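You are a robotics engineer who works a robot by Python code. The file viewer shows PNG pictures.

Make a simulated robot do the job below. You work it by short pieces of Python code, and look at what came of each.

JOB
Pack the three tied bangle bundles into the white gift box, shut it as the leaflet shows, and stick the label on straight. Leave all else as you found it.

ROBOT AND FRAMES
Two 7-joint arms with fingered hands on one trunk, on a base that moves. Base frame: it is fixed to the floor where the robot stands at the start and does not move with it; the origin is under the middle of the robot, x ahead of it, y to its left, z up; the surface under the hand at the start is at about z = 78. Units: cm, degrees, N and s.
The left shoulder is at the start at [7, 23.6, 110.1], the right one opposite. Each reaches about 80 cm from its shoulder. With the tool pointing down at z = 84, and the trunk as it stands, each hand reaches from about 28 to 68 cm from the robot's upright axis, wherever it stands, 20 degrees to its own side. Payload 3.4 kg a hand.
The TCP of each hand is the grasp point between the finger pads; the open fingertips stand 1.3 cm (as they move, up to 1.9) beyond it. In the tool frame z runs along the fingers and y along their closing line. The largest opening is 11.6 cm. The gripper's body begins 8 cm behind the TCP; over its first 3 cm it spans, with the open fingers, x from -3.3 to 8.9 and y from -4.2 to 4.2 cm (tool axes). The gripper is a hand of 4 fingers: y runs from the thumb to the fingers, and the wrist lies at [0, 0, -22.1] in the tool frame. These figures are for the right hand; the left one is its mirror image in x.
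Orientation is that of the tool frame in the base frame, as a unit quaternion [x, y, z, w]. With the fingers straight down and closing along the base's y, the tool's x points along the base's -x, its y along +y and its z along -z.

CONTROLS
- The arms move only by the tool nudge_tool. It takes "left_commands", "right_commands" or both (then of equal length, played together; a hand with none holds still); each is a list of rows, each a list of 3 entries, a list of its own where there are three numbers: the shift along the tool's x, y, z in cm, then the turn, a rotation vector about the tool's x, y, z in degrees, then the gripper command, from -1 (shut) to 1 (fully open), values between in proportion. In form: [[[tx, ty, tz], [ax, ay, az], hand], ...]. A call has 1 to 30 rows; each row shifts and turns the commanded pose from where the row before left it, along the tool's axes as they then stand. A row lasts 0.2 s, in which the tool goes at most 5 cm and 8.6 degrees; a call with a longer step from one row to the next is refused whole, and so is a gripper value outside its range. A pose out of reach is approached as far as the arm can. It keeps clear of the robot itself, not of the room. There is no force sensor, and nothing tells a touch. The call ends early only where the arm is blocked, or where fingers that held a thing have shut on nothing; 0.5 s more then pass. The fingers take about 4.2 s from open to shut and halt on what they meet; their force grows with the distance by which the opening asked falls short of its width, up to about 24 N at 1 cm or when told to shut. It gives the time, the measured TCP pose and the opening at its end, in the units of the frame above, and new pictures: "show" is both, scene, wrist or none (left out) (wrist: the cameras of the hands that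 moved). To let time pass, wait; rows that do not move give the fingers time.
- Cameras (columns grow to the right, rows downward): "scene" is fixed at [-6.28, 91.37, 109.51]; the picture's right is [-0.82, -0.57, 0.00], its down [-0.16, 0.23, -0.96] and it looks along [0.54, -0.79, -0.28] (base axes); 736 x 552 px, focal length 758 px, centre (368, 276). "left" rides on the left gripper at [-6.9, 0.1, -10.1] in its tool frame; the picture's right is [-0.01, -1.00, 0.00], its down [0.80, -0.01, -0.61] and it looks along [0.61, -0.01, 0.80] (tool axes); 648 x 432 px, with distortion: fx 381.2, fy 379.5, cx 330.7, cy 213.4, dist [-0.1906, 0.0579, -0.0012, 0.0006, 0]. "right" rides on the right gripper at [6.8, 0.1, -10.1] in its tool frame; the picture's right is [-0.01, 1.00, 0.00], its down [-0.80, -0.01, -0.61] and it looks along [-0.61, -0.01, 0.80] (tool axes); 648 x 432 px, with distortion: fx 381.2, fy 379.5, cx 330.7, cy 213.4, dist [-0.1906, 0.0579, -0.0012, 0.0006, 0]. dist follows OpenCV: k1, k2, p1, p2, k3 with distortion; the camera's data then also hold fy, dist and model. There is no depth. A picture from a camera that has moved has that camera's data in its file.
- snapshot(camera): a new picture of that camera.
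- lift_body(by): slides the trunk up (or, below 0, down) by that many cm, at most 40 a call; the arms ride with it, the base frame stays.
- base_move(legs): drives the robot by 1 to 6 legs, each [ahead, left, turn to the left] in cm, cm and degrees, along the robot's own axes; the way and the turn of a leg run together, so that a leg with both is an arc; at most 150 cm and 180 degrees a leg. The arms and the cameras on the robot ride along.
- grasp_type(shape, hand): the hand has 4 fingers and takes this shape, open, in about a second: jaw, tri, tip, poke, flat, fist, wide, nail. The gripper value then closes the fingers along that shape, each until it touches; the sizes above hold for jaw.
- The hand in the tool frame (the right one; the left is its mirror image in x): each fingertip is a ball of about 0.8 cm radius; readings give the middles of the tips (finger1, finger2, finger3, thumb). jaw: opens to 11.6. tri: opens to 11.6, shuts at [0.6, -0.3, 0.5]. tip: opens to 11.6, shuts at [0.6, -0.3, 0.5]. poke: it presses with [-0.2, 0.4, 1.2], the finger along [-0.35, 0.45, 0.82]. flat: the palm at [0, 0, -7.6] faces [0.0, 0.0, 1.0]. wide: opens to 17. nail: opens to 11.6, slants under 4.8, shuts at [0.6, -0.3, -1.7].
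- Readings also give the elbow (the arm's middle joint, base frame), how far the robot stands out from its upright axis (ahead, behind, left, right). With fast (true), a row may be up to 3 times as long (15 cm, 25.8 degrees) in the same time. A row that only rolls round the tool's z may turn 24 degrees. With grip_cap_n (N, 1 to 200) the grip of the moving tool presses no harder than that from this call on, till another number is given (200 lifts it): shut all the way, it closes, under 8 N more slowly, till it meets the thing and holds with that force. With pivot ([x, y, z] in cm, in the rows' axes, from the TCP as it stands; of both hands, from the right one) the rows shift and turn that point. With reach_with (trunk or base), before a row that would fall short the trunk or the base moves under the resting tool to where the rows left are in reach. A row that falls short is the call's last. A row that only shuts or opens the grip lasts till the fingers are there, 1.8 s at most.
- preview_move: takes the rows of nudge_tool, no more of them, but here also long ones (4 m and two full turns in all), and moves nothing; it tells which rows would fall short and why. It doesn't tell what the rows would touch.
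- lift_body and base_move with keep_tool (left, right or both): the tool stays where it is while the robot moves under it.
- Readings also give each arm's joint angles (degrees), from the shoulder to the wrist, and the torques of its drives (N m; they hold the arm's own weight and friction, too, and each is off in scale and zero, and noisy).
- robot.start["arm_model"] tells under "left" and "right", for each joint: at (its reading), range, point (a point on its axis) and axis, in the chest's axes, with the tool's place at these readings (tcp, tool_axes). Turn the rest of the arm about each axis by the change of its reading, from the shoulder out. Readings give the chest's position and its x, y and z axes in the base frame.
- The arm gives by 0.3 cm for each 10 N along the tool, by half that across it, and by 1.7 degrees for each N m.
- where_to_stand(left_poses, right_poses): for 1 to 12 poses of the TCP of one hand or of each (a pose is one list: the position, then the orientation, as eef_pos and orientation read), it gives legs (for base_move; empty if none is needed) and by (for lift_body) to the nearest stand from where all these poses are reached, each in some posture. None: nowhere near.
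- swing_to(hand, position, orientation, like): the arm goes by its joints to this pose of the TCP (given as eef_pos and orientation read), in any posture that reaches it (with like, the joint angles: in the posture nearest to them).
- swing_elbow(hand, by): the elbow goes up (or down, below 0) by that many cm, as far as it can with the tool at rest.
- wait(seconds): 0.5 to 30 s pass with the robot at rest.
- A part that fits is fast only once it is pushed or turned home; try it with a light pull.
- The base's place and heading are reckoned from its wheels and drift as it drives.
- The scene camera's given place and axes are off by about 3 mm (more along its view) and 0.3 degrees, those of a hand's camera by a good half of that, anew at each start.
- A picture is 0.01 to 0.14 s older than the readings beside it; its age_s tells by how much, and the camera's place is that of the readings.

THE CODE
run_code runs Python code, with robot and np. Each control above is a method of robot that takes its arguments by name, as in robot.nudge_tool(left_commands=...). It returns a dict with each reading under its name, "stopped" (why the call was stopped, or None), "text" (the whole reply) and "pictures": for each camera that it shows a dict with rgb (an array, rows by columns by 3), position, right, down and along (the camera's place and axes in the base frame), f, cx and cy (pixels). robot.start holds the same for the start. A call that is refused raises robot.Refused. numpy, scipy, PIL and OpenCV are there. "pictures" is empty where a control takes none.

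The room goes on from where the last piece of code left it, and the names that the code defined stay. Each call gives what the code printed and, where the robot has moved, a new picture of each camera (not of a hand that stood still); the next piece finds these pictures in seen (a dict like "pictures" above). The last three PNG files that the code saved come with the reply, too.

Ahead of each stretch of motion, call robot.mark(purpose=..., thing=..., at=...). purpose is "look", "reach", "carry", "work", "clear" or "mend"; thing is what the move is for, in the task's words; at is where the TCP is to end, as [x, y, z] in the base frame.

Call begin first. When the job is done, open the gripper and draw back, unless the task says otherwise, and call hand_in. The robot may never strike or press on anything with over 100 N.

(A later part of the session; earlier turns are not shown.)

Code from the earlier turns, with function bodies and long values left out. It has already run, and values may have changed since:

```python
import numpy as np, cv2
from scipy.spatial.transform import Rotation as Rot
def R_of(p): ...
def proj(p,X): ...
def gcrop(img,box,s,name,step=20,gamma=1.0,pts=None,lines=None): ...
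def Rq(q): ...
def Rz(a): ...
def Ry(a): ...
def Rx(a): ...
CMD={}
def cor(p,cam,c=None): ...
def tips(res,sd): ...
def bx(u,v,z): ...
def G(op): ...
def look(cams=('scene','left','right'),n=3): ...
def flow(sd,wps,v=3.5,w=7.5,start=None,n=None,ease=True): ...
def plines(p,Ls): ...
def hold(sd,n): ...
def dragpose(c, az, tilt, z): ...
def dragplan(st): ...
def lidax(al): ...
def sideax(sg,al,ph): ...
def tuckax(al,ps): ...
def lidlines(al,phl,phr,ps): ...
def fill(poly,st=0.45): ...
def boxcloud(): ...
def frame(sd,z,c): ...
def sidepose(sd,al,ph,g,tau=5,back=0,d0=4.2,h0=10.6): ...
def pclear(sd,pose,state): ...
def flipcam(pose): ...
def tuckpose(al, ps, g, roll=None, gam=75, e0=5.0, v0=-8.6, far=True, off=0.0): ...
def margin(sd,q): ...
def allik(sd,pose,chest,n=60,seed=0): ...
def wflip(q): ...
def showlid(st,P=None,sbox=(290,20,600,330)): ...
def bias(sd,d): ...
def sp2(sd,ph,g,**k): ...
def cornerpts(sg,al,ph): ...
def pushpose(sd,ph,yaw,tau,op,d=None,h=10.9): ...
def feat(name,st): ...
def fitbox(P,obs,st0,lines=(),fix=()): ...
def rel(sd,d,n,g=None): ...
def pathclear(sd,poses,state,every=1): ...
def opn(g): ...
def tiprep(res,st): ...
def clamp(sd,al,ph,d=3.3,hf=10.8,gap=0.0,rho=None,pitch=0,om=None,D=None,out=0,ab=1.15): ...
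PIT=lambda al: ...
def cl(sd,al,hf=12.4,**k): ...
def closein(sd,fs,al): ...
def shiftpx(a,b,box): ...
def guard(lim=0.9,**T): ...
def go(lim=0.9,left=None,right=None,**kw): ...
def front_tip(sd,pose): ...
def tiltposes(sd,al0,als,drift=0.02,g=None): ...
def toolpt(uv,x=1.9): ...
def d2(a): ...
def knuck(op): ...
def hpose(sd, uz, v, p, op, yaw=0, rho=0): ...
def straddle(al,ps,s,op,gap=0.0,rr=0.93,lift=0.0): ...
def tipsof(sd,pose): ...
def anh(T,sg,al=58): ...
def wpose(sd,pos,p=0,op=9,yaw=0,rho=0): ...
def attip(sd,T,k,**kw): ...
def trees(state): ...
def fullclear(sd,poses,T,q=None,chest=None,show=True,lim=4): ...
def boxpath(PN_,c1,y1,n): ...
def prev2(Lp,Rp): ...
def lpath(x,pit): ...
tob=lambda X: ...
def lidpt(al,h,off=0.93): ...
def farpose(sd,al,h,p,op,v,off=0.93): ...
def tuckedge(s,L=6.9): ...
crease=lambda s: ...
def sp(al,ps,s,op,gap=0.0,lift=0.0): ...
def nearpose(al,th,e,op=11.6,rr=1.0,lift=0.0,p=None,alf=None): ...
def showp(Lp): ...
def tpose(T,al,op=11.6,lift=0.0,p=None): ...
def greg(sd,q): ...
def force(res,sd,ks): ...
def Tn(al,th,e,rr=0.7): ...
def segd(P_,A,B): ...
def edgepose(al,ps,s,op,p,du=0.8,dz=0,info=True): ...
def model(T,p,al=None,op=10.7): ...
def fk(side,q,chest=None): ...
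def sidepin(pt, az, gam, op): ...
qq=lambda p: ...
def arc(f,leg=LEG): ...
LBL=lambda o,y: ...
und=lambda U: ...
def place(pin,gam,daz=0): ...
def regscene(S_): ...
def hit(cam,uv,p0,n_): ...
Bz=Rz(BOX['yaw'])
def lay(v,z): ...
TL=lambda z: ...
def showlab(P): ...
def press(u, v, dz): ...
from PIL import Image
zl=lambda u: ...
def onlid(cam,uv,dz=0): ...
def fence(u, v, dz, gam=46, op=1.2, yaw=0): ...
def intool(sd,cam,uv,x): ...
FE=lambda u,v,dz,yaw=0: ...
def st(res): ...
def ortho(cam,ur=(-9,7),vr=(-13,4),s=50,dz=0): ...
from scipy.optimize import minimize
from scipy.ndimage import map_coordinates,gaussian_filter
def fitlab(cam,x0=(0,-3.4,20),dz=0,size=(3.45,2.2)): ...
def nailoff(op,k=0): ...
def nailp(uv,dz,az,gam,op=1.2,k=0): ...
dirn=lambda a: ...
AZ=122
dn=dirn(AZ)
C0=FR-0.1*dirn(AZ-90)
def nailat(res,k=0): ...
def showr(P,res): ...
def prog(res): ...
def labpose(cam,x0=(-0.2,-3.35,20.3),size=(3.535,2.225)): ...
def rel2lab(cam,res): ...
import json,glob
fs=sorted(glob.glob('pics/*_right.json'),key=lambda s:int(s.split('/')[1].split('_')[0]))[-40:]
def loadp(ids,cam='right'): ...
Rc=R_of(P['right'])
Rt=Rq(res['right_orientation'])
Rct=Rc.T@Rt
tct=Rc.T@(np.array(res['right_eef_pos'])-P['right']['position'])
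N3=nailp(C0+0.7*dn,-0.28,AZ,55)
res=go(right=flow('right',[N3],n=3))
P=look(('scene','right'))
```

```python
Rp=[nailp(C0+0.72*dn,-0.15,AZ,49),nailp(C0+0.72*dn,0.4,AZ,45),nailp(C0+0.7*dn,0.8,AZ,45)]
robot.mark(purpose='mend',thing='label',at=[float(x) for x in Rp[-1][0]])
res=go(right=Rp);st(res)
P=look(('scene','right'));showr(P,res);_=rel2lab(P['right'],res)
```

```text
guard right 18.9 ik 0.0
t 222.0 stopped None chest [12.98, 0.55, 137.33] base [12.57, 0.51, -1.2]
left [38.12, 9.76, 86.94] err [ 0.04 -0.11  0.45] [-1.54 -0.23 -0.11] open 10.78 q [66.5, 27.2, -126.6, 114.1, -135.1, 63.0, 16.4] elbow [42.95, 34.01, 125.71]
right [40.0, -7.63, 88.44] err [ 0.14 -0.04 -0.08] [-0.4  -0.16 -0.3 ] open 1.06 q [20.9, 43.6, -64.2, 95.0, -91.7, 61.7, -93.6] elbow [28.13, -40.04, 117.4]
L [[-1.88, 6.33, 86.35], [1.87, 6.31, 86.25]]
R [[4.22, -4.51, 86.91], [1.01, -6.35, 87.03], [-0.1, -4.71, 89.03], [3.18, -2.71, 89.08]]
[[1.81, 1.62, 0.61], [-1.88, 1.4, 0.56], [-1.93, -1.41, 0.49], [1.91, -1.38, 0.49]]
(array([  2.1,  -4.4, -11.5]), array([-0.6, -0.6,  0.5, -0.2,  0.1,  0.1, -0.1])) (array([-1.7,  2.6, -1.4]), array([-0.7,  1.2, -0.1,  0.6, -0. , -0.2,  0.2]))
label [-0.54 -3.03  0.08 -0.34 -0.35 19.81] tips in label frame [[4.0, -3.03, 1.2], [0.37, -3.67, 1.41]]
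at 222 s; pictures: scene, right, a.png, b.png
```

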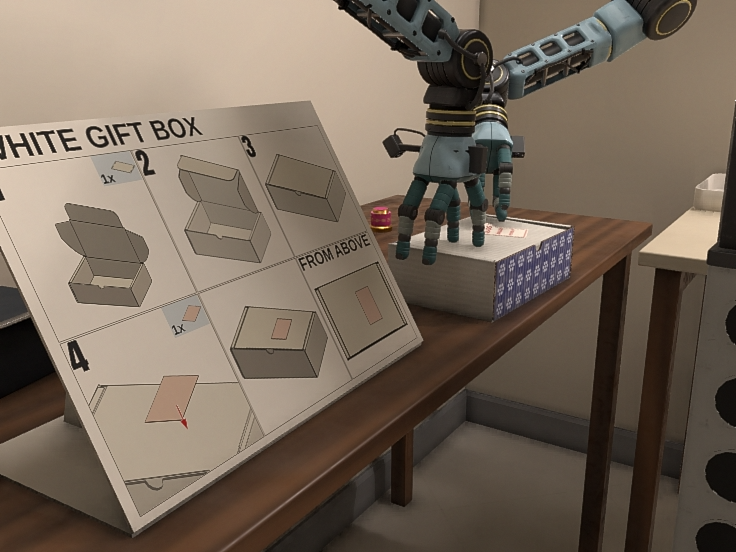

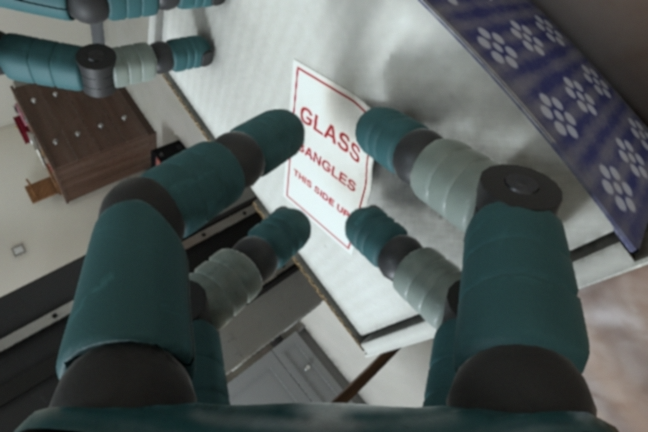

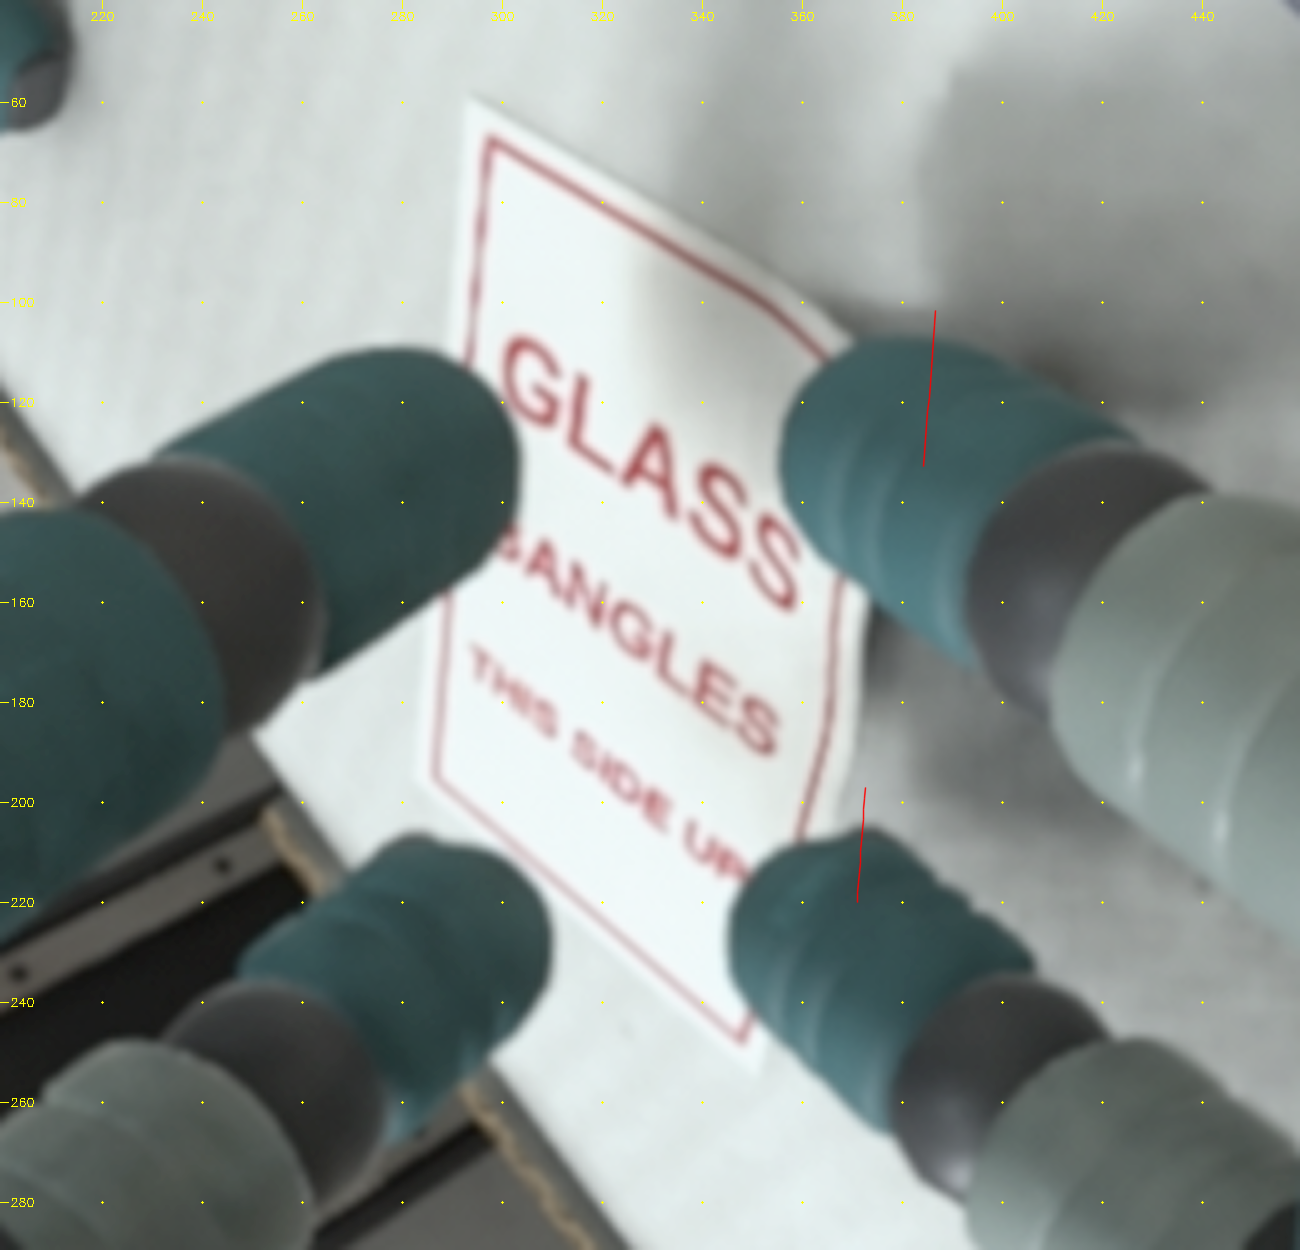

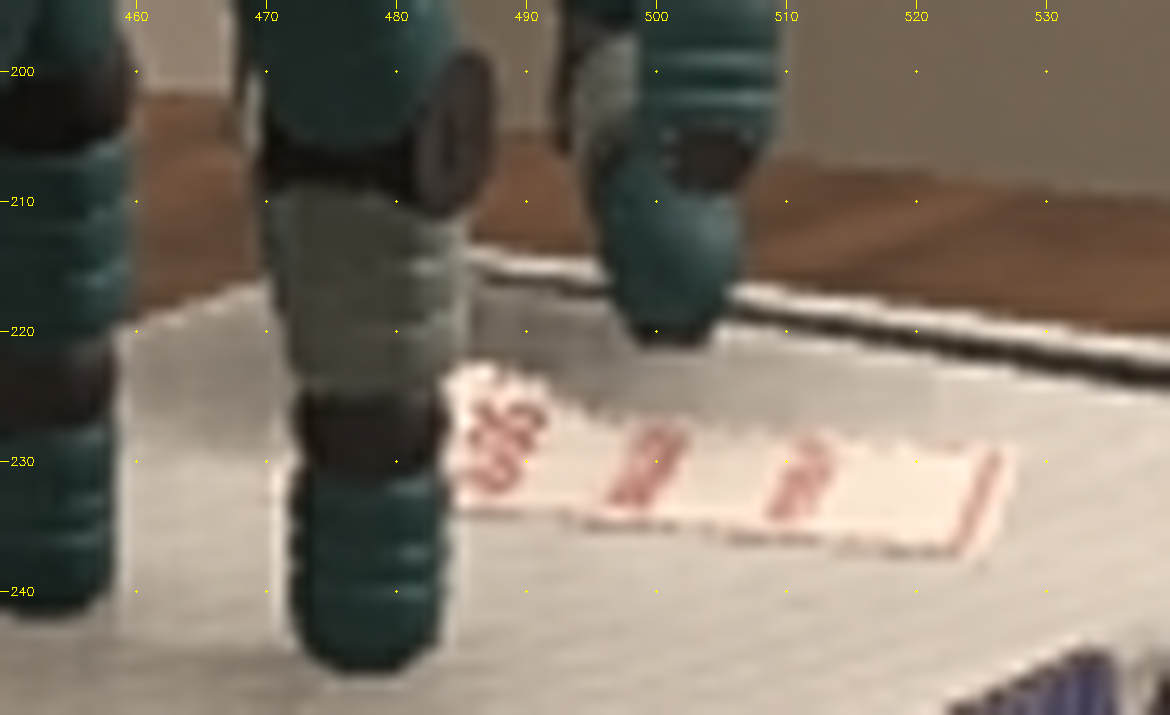

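```python
def nailoff(op,k=0):
    s=np.radians(np.interp(op,[0,1.2,3,10.7],[36,31,24,-5]))
    return np.array([1.9 if k==0 else -1.9,0.8+op/2+0.45*np.cos(s)-0.85*np.sin(s),0.5+0.45*np.sin(s)+0.85*np.cos(s)])
q=tob(CMD['right'][0]+CMD['right'][1]@nailoff(1.2));Q0=q[:2].copy();h0=q[2]-zl(q[0]);print(Q0,h0)
N4=nailp(Q0+0.35*dn,h0+0.5,AZ,53)
robot.mark(purpose='mend',thing='label',at=[float(x) for x in N4[0]])
res=go(right=flow('right',[N4],n=3));st(res)
P=look(('scene','right'));showr(P,res)
```

```text
[ 3.73 -3.74] 0.9869265826234255
guard right 19.5 ik 0.0
t 224.1 stopped None chest [12.93, 0.6, 137.25] base [12.57, 0.5, -1.2]
left [38.13, 9.95, 86.68] err [0.05 0.08 0.19] [-1.54 -0.23 -0.11] open 10.58 q [66.5, 27.1, -126.6, 113.9, -134.9, 63.0, 16.2] elbow [43.01, 34.14, 125.74]
right [39.57, -7.02, 88.84] err [ 0.03  0.03 -0.16] [ 0.16 -0.15 -0.05] open 1.07 q [22.4, 44.5, -67.3, 102.4, -103.2, 60.8, -81.4] elbow [28.16, -40.58, 117.97]
L [[-1.88, 6.52, 86.09], [1.89, 6.42, 86.15]]
R [[3.9, -3.9, 87.66], [0.67, -5.9, 87.52], [-0.58, -4.06, 89.24], [2.69, -2.05, 89.31]]
[[1.92, 1.37, 0.51], [-1.88, 1.4, 0.56], [-1.93, -1.41, 0.49], [1.91, -1.38, 0.49]]
(array([  1.9,  -2.6, -10. ]), array([-0.5,  0.2,  0.3, -0.1,  0. ,  0. , -0.1])) (array([ 0.9,  0.1, -3.1]), array([-0.5,  1.1, -0.1,  0.4, -0. , -0.2,  0.1]))
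at 224 s; pictures: scene, right, a.png, b.png
```

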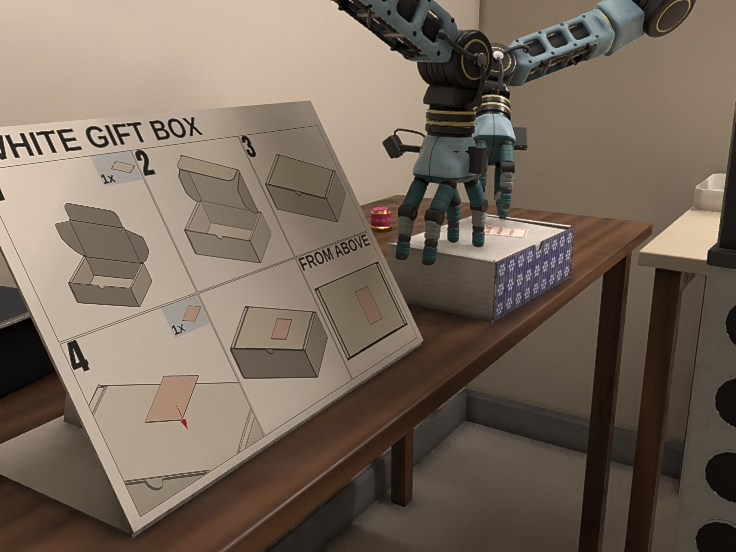

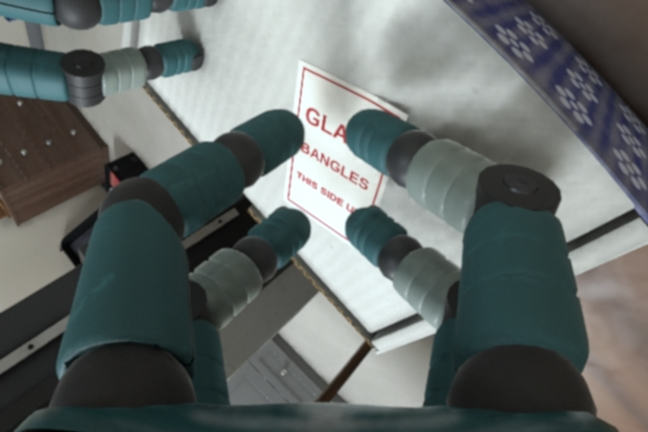

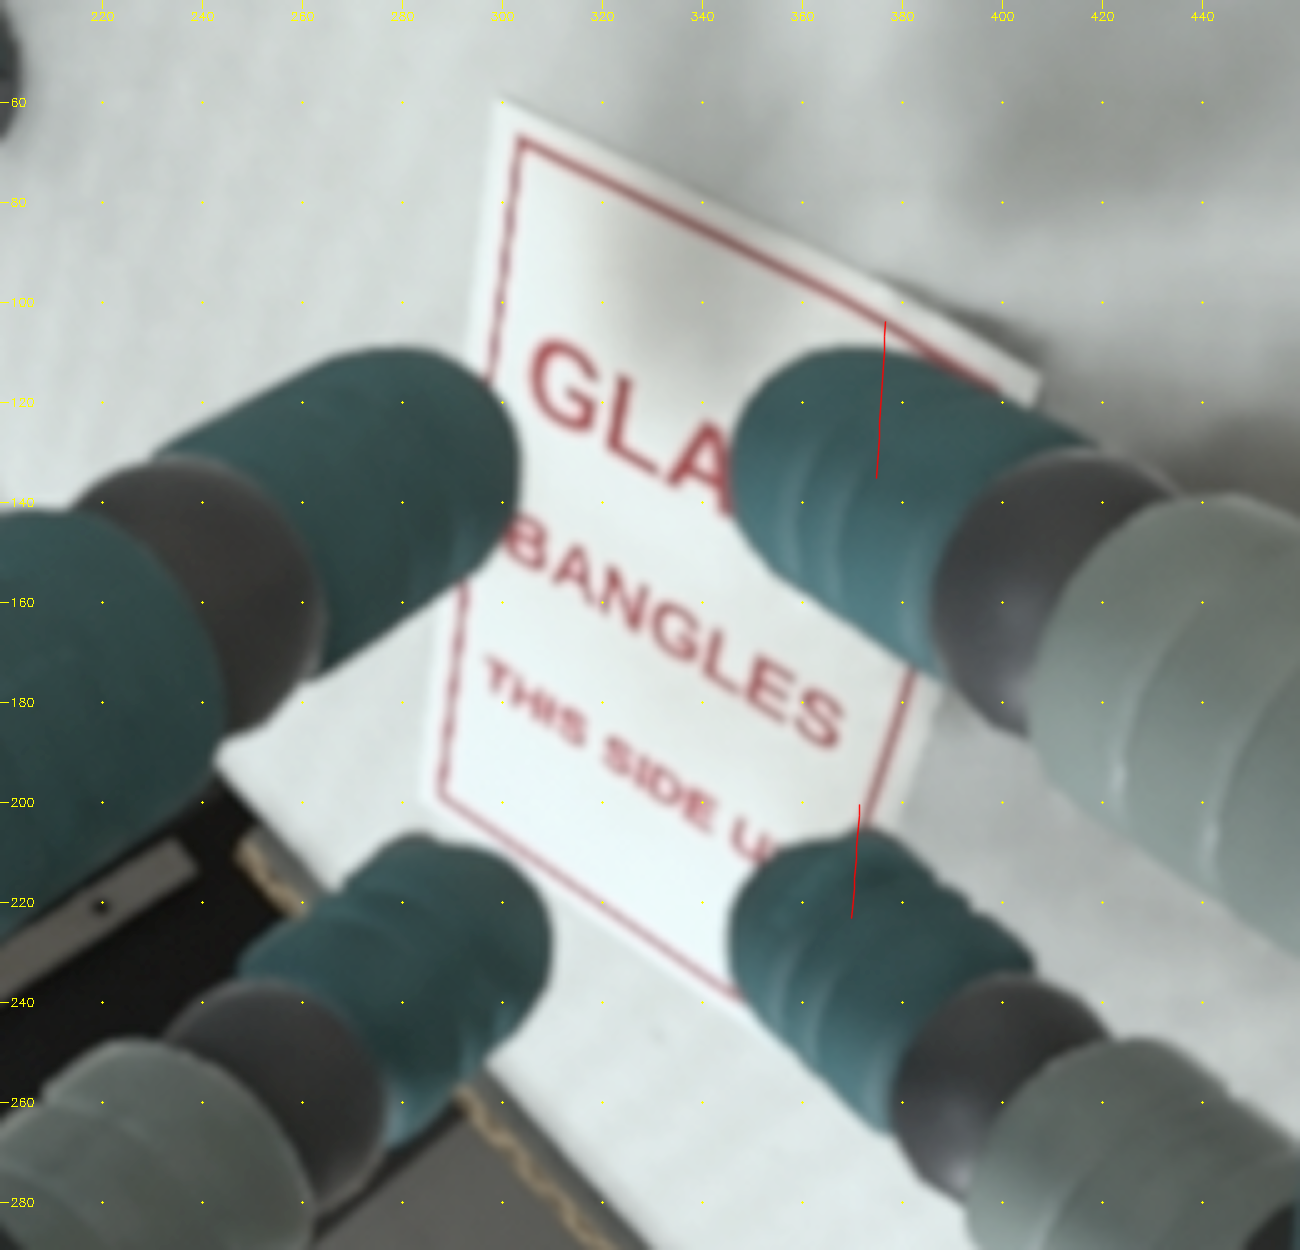

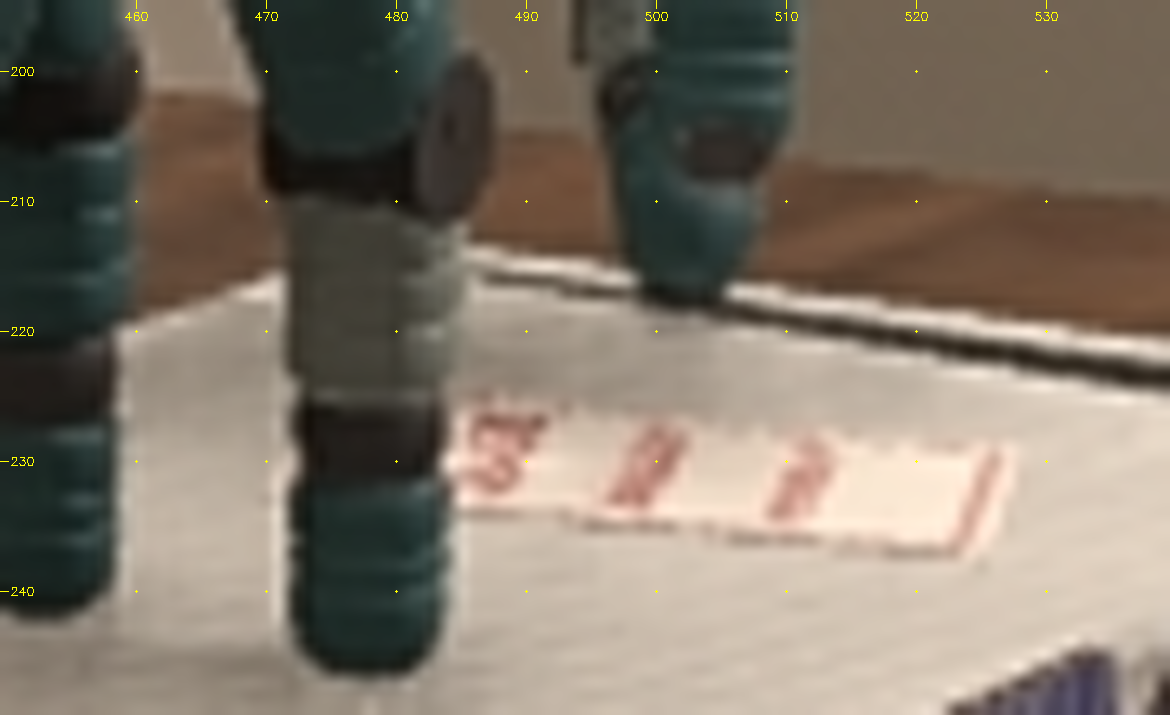

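```python
fs=sorted(glob.glob('pics/*_right.json'),key=lambda s:int(s.split('/')[1].split('_')[0]))[-14:]
for f in fs: print(f,np.round(json.load(open(f))['position'],2))
x,(lp,lR)=labpose(P['right'],x0=(-0.5,-3.05,19.8));print(x.round(2))
def grid(lp,lR,n=5,m=3):
    L=[[lp+lR@[a,-2.5,0],lp+lR@[a,2.5,0]] for a in np.linspace(-3.78,3.78,n+1)]+[[lp+lR@[-3.78,b,0],lp+lR@[3.78,b,0]] for b in np.linspace(-2.5,2.5,m+1)];return L
def stretch(I,lo,hi): return np.clip((I.astype(float)-lo)/(hi-lo)*255,0,255).astype('uint8')
cz=np.array([lp+lR@[3.78,-2.5,z] for z in (0,0.2,0.4,0.6)])
gcrop(stretch(P['right']['rgb'],100,255),(275,45,425,225),7,'a.png',step=20,lines=plines(P['right'],grid(lp,lR,1,1)),pts=proj(P['right'],cz))
c=loadp((727,728,729));gcrop(stretch(c['rgb'],40,220),(280,0,420,190),6,'b.png',step=20)
ids=[int(f.split('/')[1].split('_')[0]) for f in fs[-8:-5]];print(ids)
c=loadp(ids);x2,(lp2,lR2)=labpose(c,x0=(-0.5,-3.05,19.8))
gcrop(stretch(c['rgb'],170,255),(275,45,400,260),6,'c.png',step=20,lines=plines(c,grid(lp2,lR2)))
```

```text
pics/811_right.json [48.8  -9.46 95.98]
pics/812_right.json [48.8  -9.46 95.98]
pics/817_right.json [48.68 -9.23 96.24]
pics/818_right.json [48.68 -9.23 96.24]
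pics/819_right.json [48.68 -9.23 96.24]
pics/820_right.json [48.68 -9.23 96.24]
pics/825_right.json [ 49.36 -10.31  95.79]
pics/826_right.json [ 49.36 -10.31  95.79]
pics/827_right.json [ 49.36 -10.31  95.79]
pics/828_right.json [ 49.36 -10.31  95.79]
pics/833_right.json [48.4  -8.56 97.18]
pics/834_right.json [48.4  -8.56 97.18]
pics/835_right.json [48.4  -8.56 97.18]
pics/836_right.json [48.4  -8.56 97.18]
[-0.48 -2.82  0.14 -0.44 -0.61 19.36]
[825, 826, 827]
at 224 s; pictures: a.png, b.png, c.png
```

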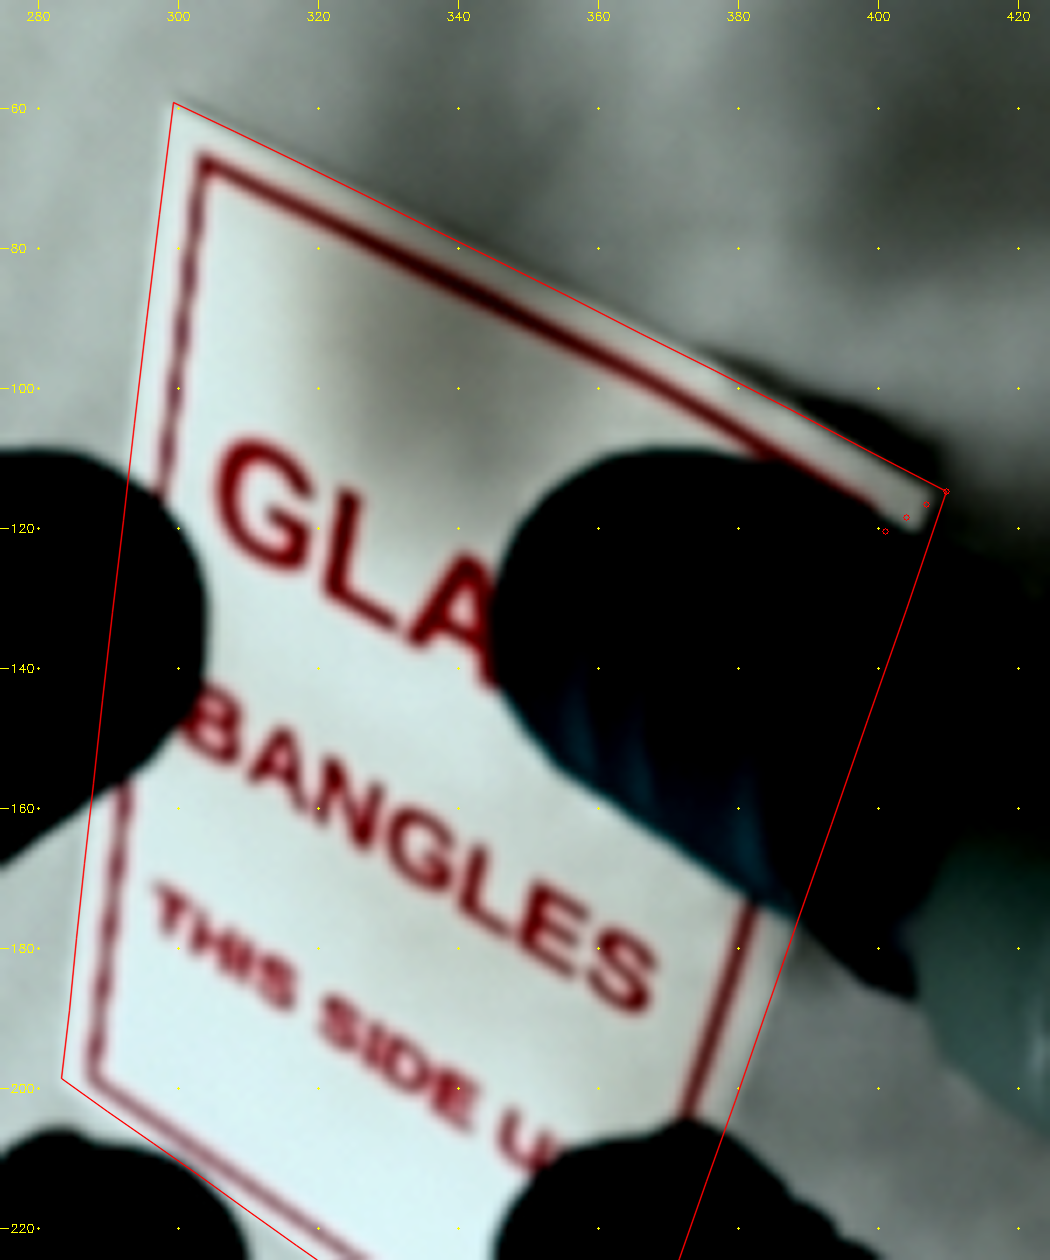

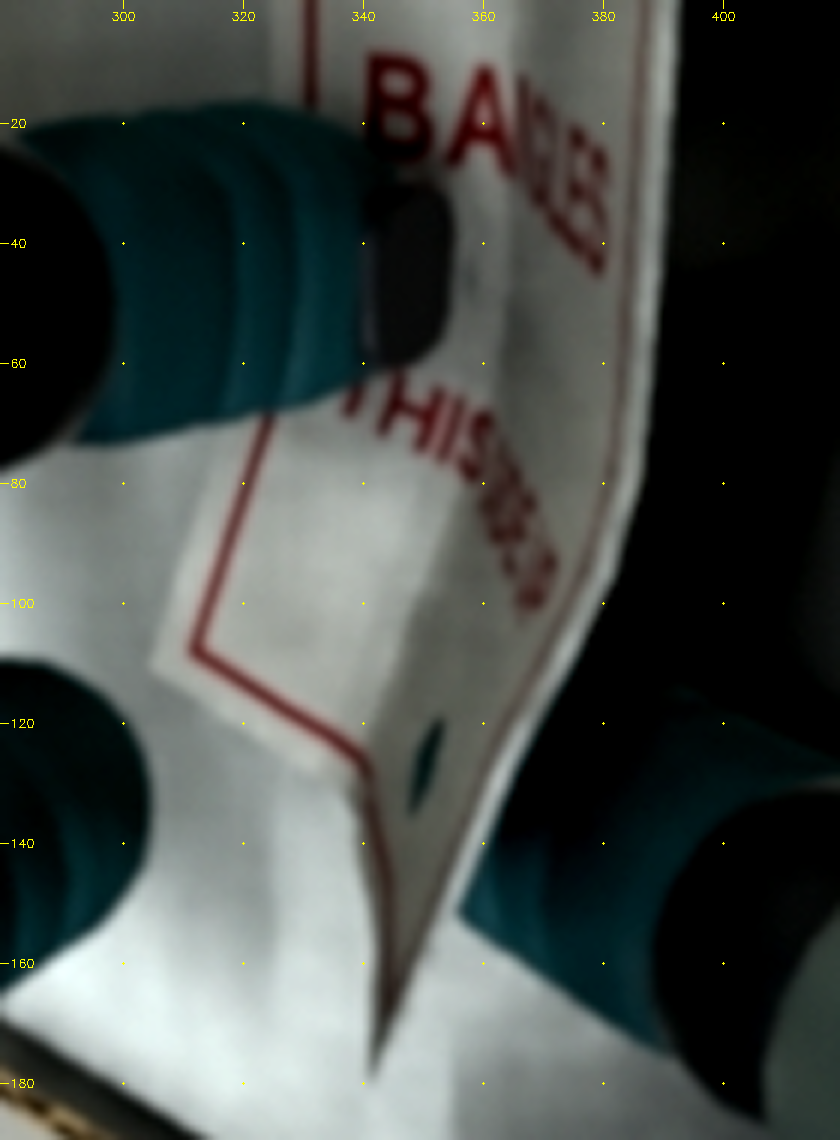

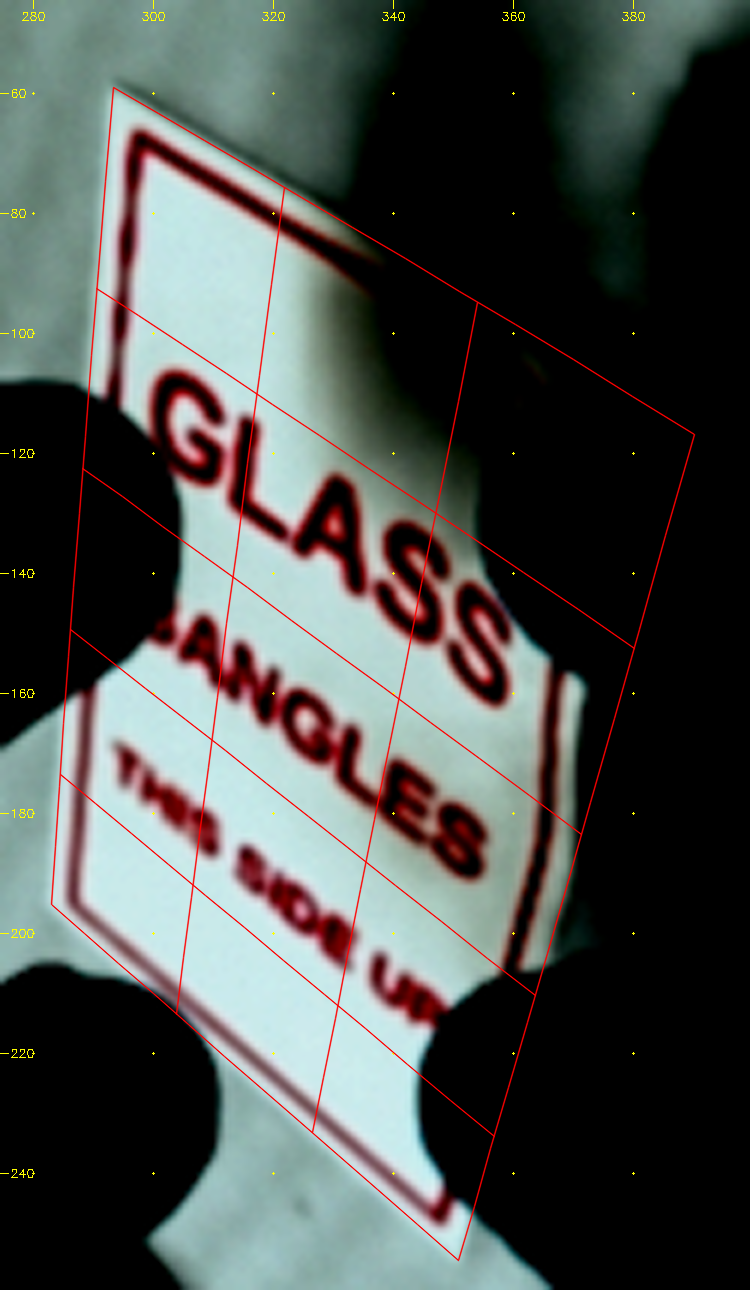

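```python
LF=dict(c=np.array([-0.5,-2.9]),a=19.5)
def lab2box(a,b): return LF['c']+a*dirn(LF['a'])+b*dirn(LF['a']+90)
def Rw(gam,daz=3,roll=4):
    az=LF['a']+90+daz;ax=np.r_[dirn(az),0]
    return Bz@Ry(-1.2)@Rot.from_rotvec(ax*np.radians(roll)).as_matrix()@sidepin((0,0,0),az,gam,1.2)[1]
def wing(s,h,gam,a=2.85,op=1.2,ball=False,**k):
    # nail edge (or ball centre) of finger1 at s behind the flap's hinge, h above the lid
    uv=lab2box(a,-0.833-s);R=Rw(gam,**k);o=np.array([1.9,0.8+op/2,0.5]) if ball else nailoff(op)
    return bx(uv[0],uv[1],zl(uv[0])+0.2+h)-R@o,R,G(op)
W1=wing(2.4,-0.2,57);W2=wing(1.35,-0.2,57)
print(tob(tipsof('right',W1)).round(2))
Rp=flow('right',[wing(2.3,1.0,55,a=3.2,daz=7,roll=2),wing(2.55,0.3,57)],v=0.6)+[wing(2.5,-0.05,57),W1]+flow('right',[W2],n=4,start=W1)
print(prev2(hold('left',len(Rp)),Rp))
robot.mark(purpose='mend',thing='label',at=[float(x) for x in W2[0]])
res=go(right=Rp);st(res)
def meas(P,res):
    x,(p,R)=labpose(P['right'],x0=(*LF['c'],LF['a']));T=(tips(res,'right')-p)@R;n=(np.mean(nailat(res),0)-p)@R
    print('label',x.round(2),'tips',T.round(2).tolist(),'nail a,s,h',np.round([n[0],-0.833-n[1],n[2]-0.15],2));return p,R
P=look(('scene','right'));showr(P,res);lp,lR=meas(P,res)
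```

```text
[[ 3.52 -5.5  86.35]
 [ 0.01 -6.95 86.54]
 [-0.82 -4.74 88.05]
 [ 2.68 -3.29 87.85]]
every row is in reach
True
guard right 20.0 ik 0.0
t 226.9 stopped None chest [12.85, 0.52, 137.24] base [12.57, 0.5, -1.2]
left [38.12, 9.91, 86.67] err [0.04 0.04 0.18] [-1.54 -0.12 -0.22] open 10.46 q [66.5, 27.1, -126.6, 113.8, -134.8, 62.9, 16.0] elbow [43.01, 34.14, 125.74]
right [38.97, -7.15, 87.7] err [ 0.11 -0.02  0.09] [-0.08 -0.15 -0.17] open 1.07 q [20.2, 45.3, -68.0, 104.8, -111.0, 58.1, -66.7] elbow [27.13, -40.77, 117.72]
L [[-1.93, 6.55, 86.03], [1.91, 6.54, 86.15]]
R [[3.37, -4.6, 86.49], [-0.23, -5.94, 86.57], [-1.09, -3.77, 88.14], [2.46, -2.34, 87.93]]
[[1.96, 1.45, 0.4], [-1.88, 1.4, 0.56], [-1.93, -1.41, 0.49], [1.91, -1.38, 0.49]]
(array([  2.4,  -3.4, -10.4]), array([-0.4,  0.2,  0.2,  0. , -0.1,  0. , -0.1])) (array([ 0.3,  4.3, -8.3]), array([-0.1,  0.9, -0.3,  0.3, -0. , -0.1,  0.1]))
label [-0.52 -2.99  0.09 -0.56 -0.71 19.64] tips [[3.15, -2.84, 0.77], [-0.69, -2.9, 0.96], [-0.73, -0.6, 2.57], [3.09, -0.44, 2.26]] nail a,s,h [ 3.06  1.45 -0.15]
at 227 s; pictures: scene, right, a.png, b.png
```

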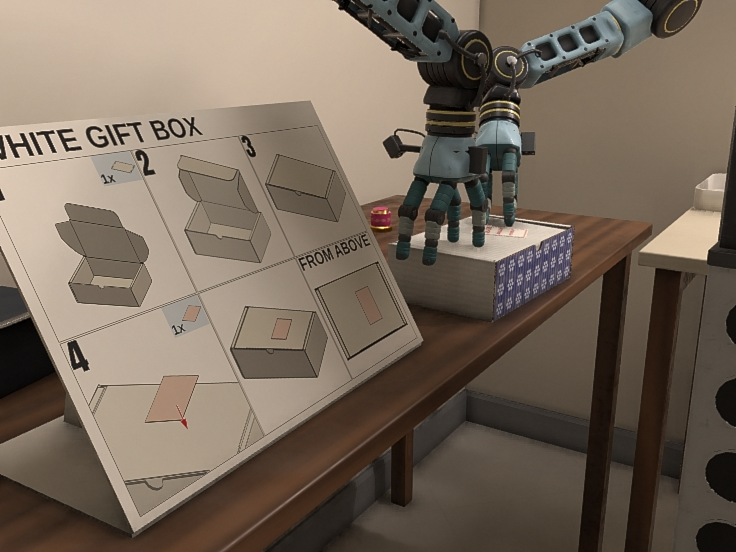

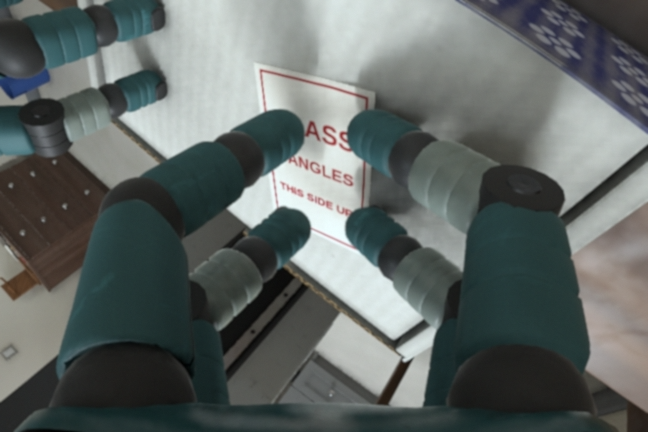

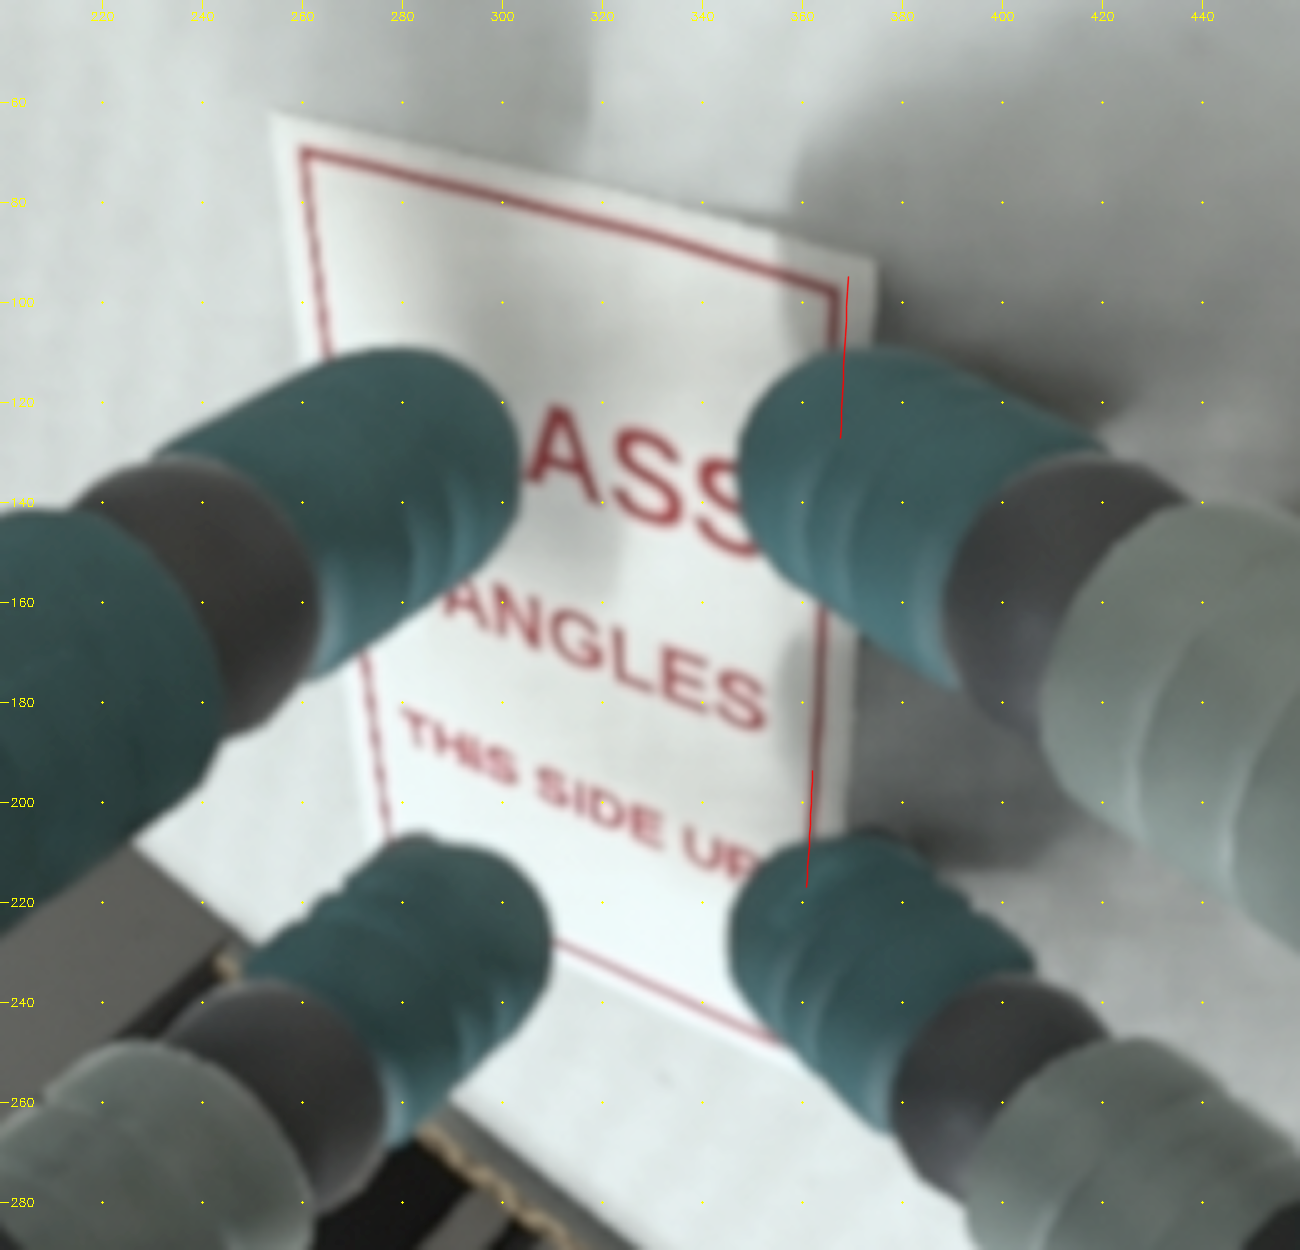

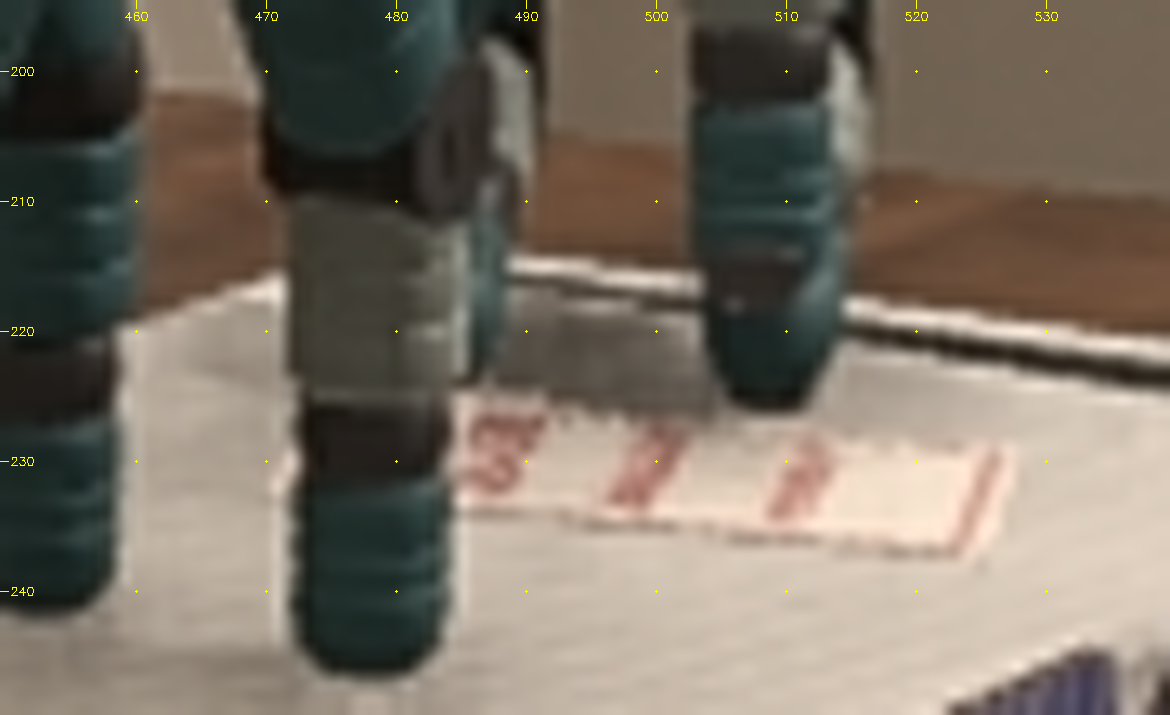

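```python
def arc(b,gam,r=1.47,**k): return wing(r*np.cos(np.radians(b))-0.2,r*np.sin(np.radians(b))-0.13,gam,**k)
Rp=[wing(1.25,-0.18,56)]+[arc(b,g) for b,g in ((8,54),(19,52),(30,49),(41,47),(50,45))]
robot.mark(purpose='mend',thing='label',at=[float(x) for x in Rp[-1][0]])
res=go(right=Rp);st(res)
P=look(('scene','right'));showr(P,res);lp,lR=meas(P,res)
```

```text
guard right 19.9 ik 0.0
t 228.8 stopped None chest [12.8, 0.38, 137.4] base [12.57, 0.5, -1.2]
left [38.14, 9.74, 86.98] err [ 0.06 -0.13  0.49] [-1.43 -0.24 -0.11] open 10.71 q [66.5, 27.3, -126.6, 114.0, -135.0, 62.9, 16.3] elbow [43.01, 34.14, 125.74]
right [38.97, -7.17, 88.71] err [ 0.15 -0.23 -0.12] [-0.02 -0.21 -0.38] open 1.15 q [17.3, 46.7, -63.7, 99.9, -93.0, 55.8, -83.2] elbow [26.38, -41.36, 118.04]
L [[-1.86, 6.36, 86.19], [1.93, 6.38, 86.3]]
R [[3.23, -4.48, 87.12], [-0.35, -5.7, 87.42], [-1.04, -3.87, 89.44], [2.52, -2.45, 89.24]]
[[1.9, 1.64, 0.5], [-1.88, 1.4, 0.56], [-1.93, -1.41, 0.49], [1.91, -1.38, 0.49]]
(array([  2. ,  -5.2, -14.4]), array([-0.5,  0.3,  0.4, -0.1,  0.1,  0. , -0. ])) (array([ 1.1,  8. , -5.2]), array([-0. ,  0.7, -0.3,  0.6, -0.1, -0.1,  0.2]))
label [-3.21 -0.64 -3.15 -0.65 -1.57 20.36] tips [[4.9, -5.96, 4.48], [1.14, -5.88, 4.94], [1.21, -3.98, 7.01], [5.03, -3.87, 6.65]] nail a,s,h [4.82 4.43 3.68]
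at 229 s; pictures: scene, right, a.png, b.png
```

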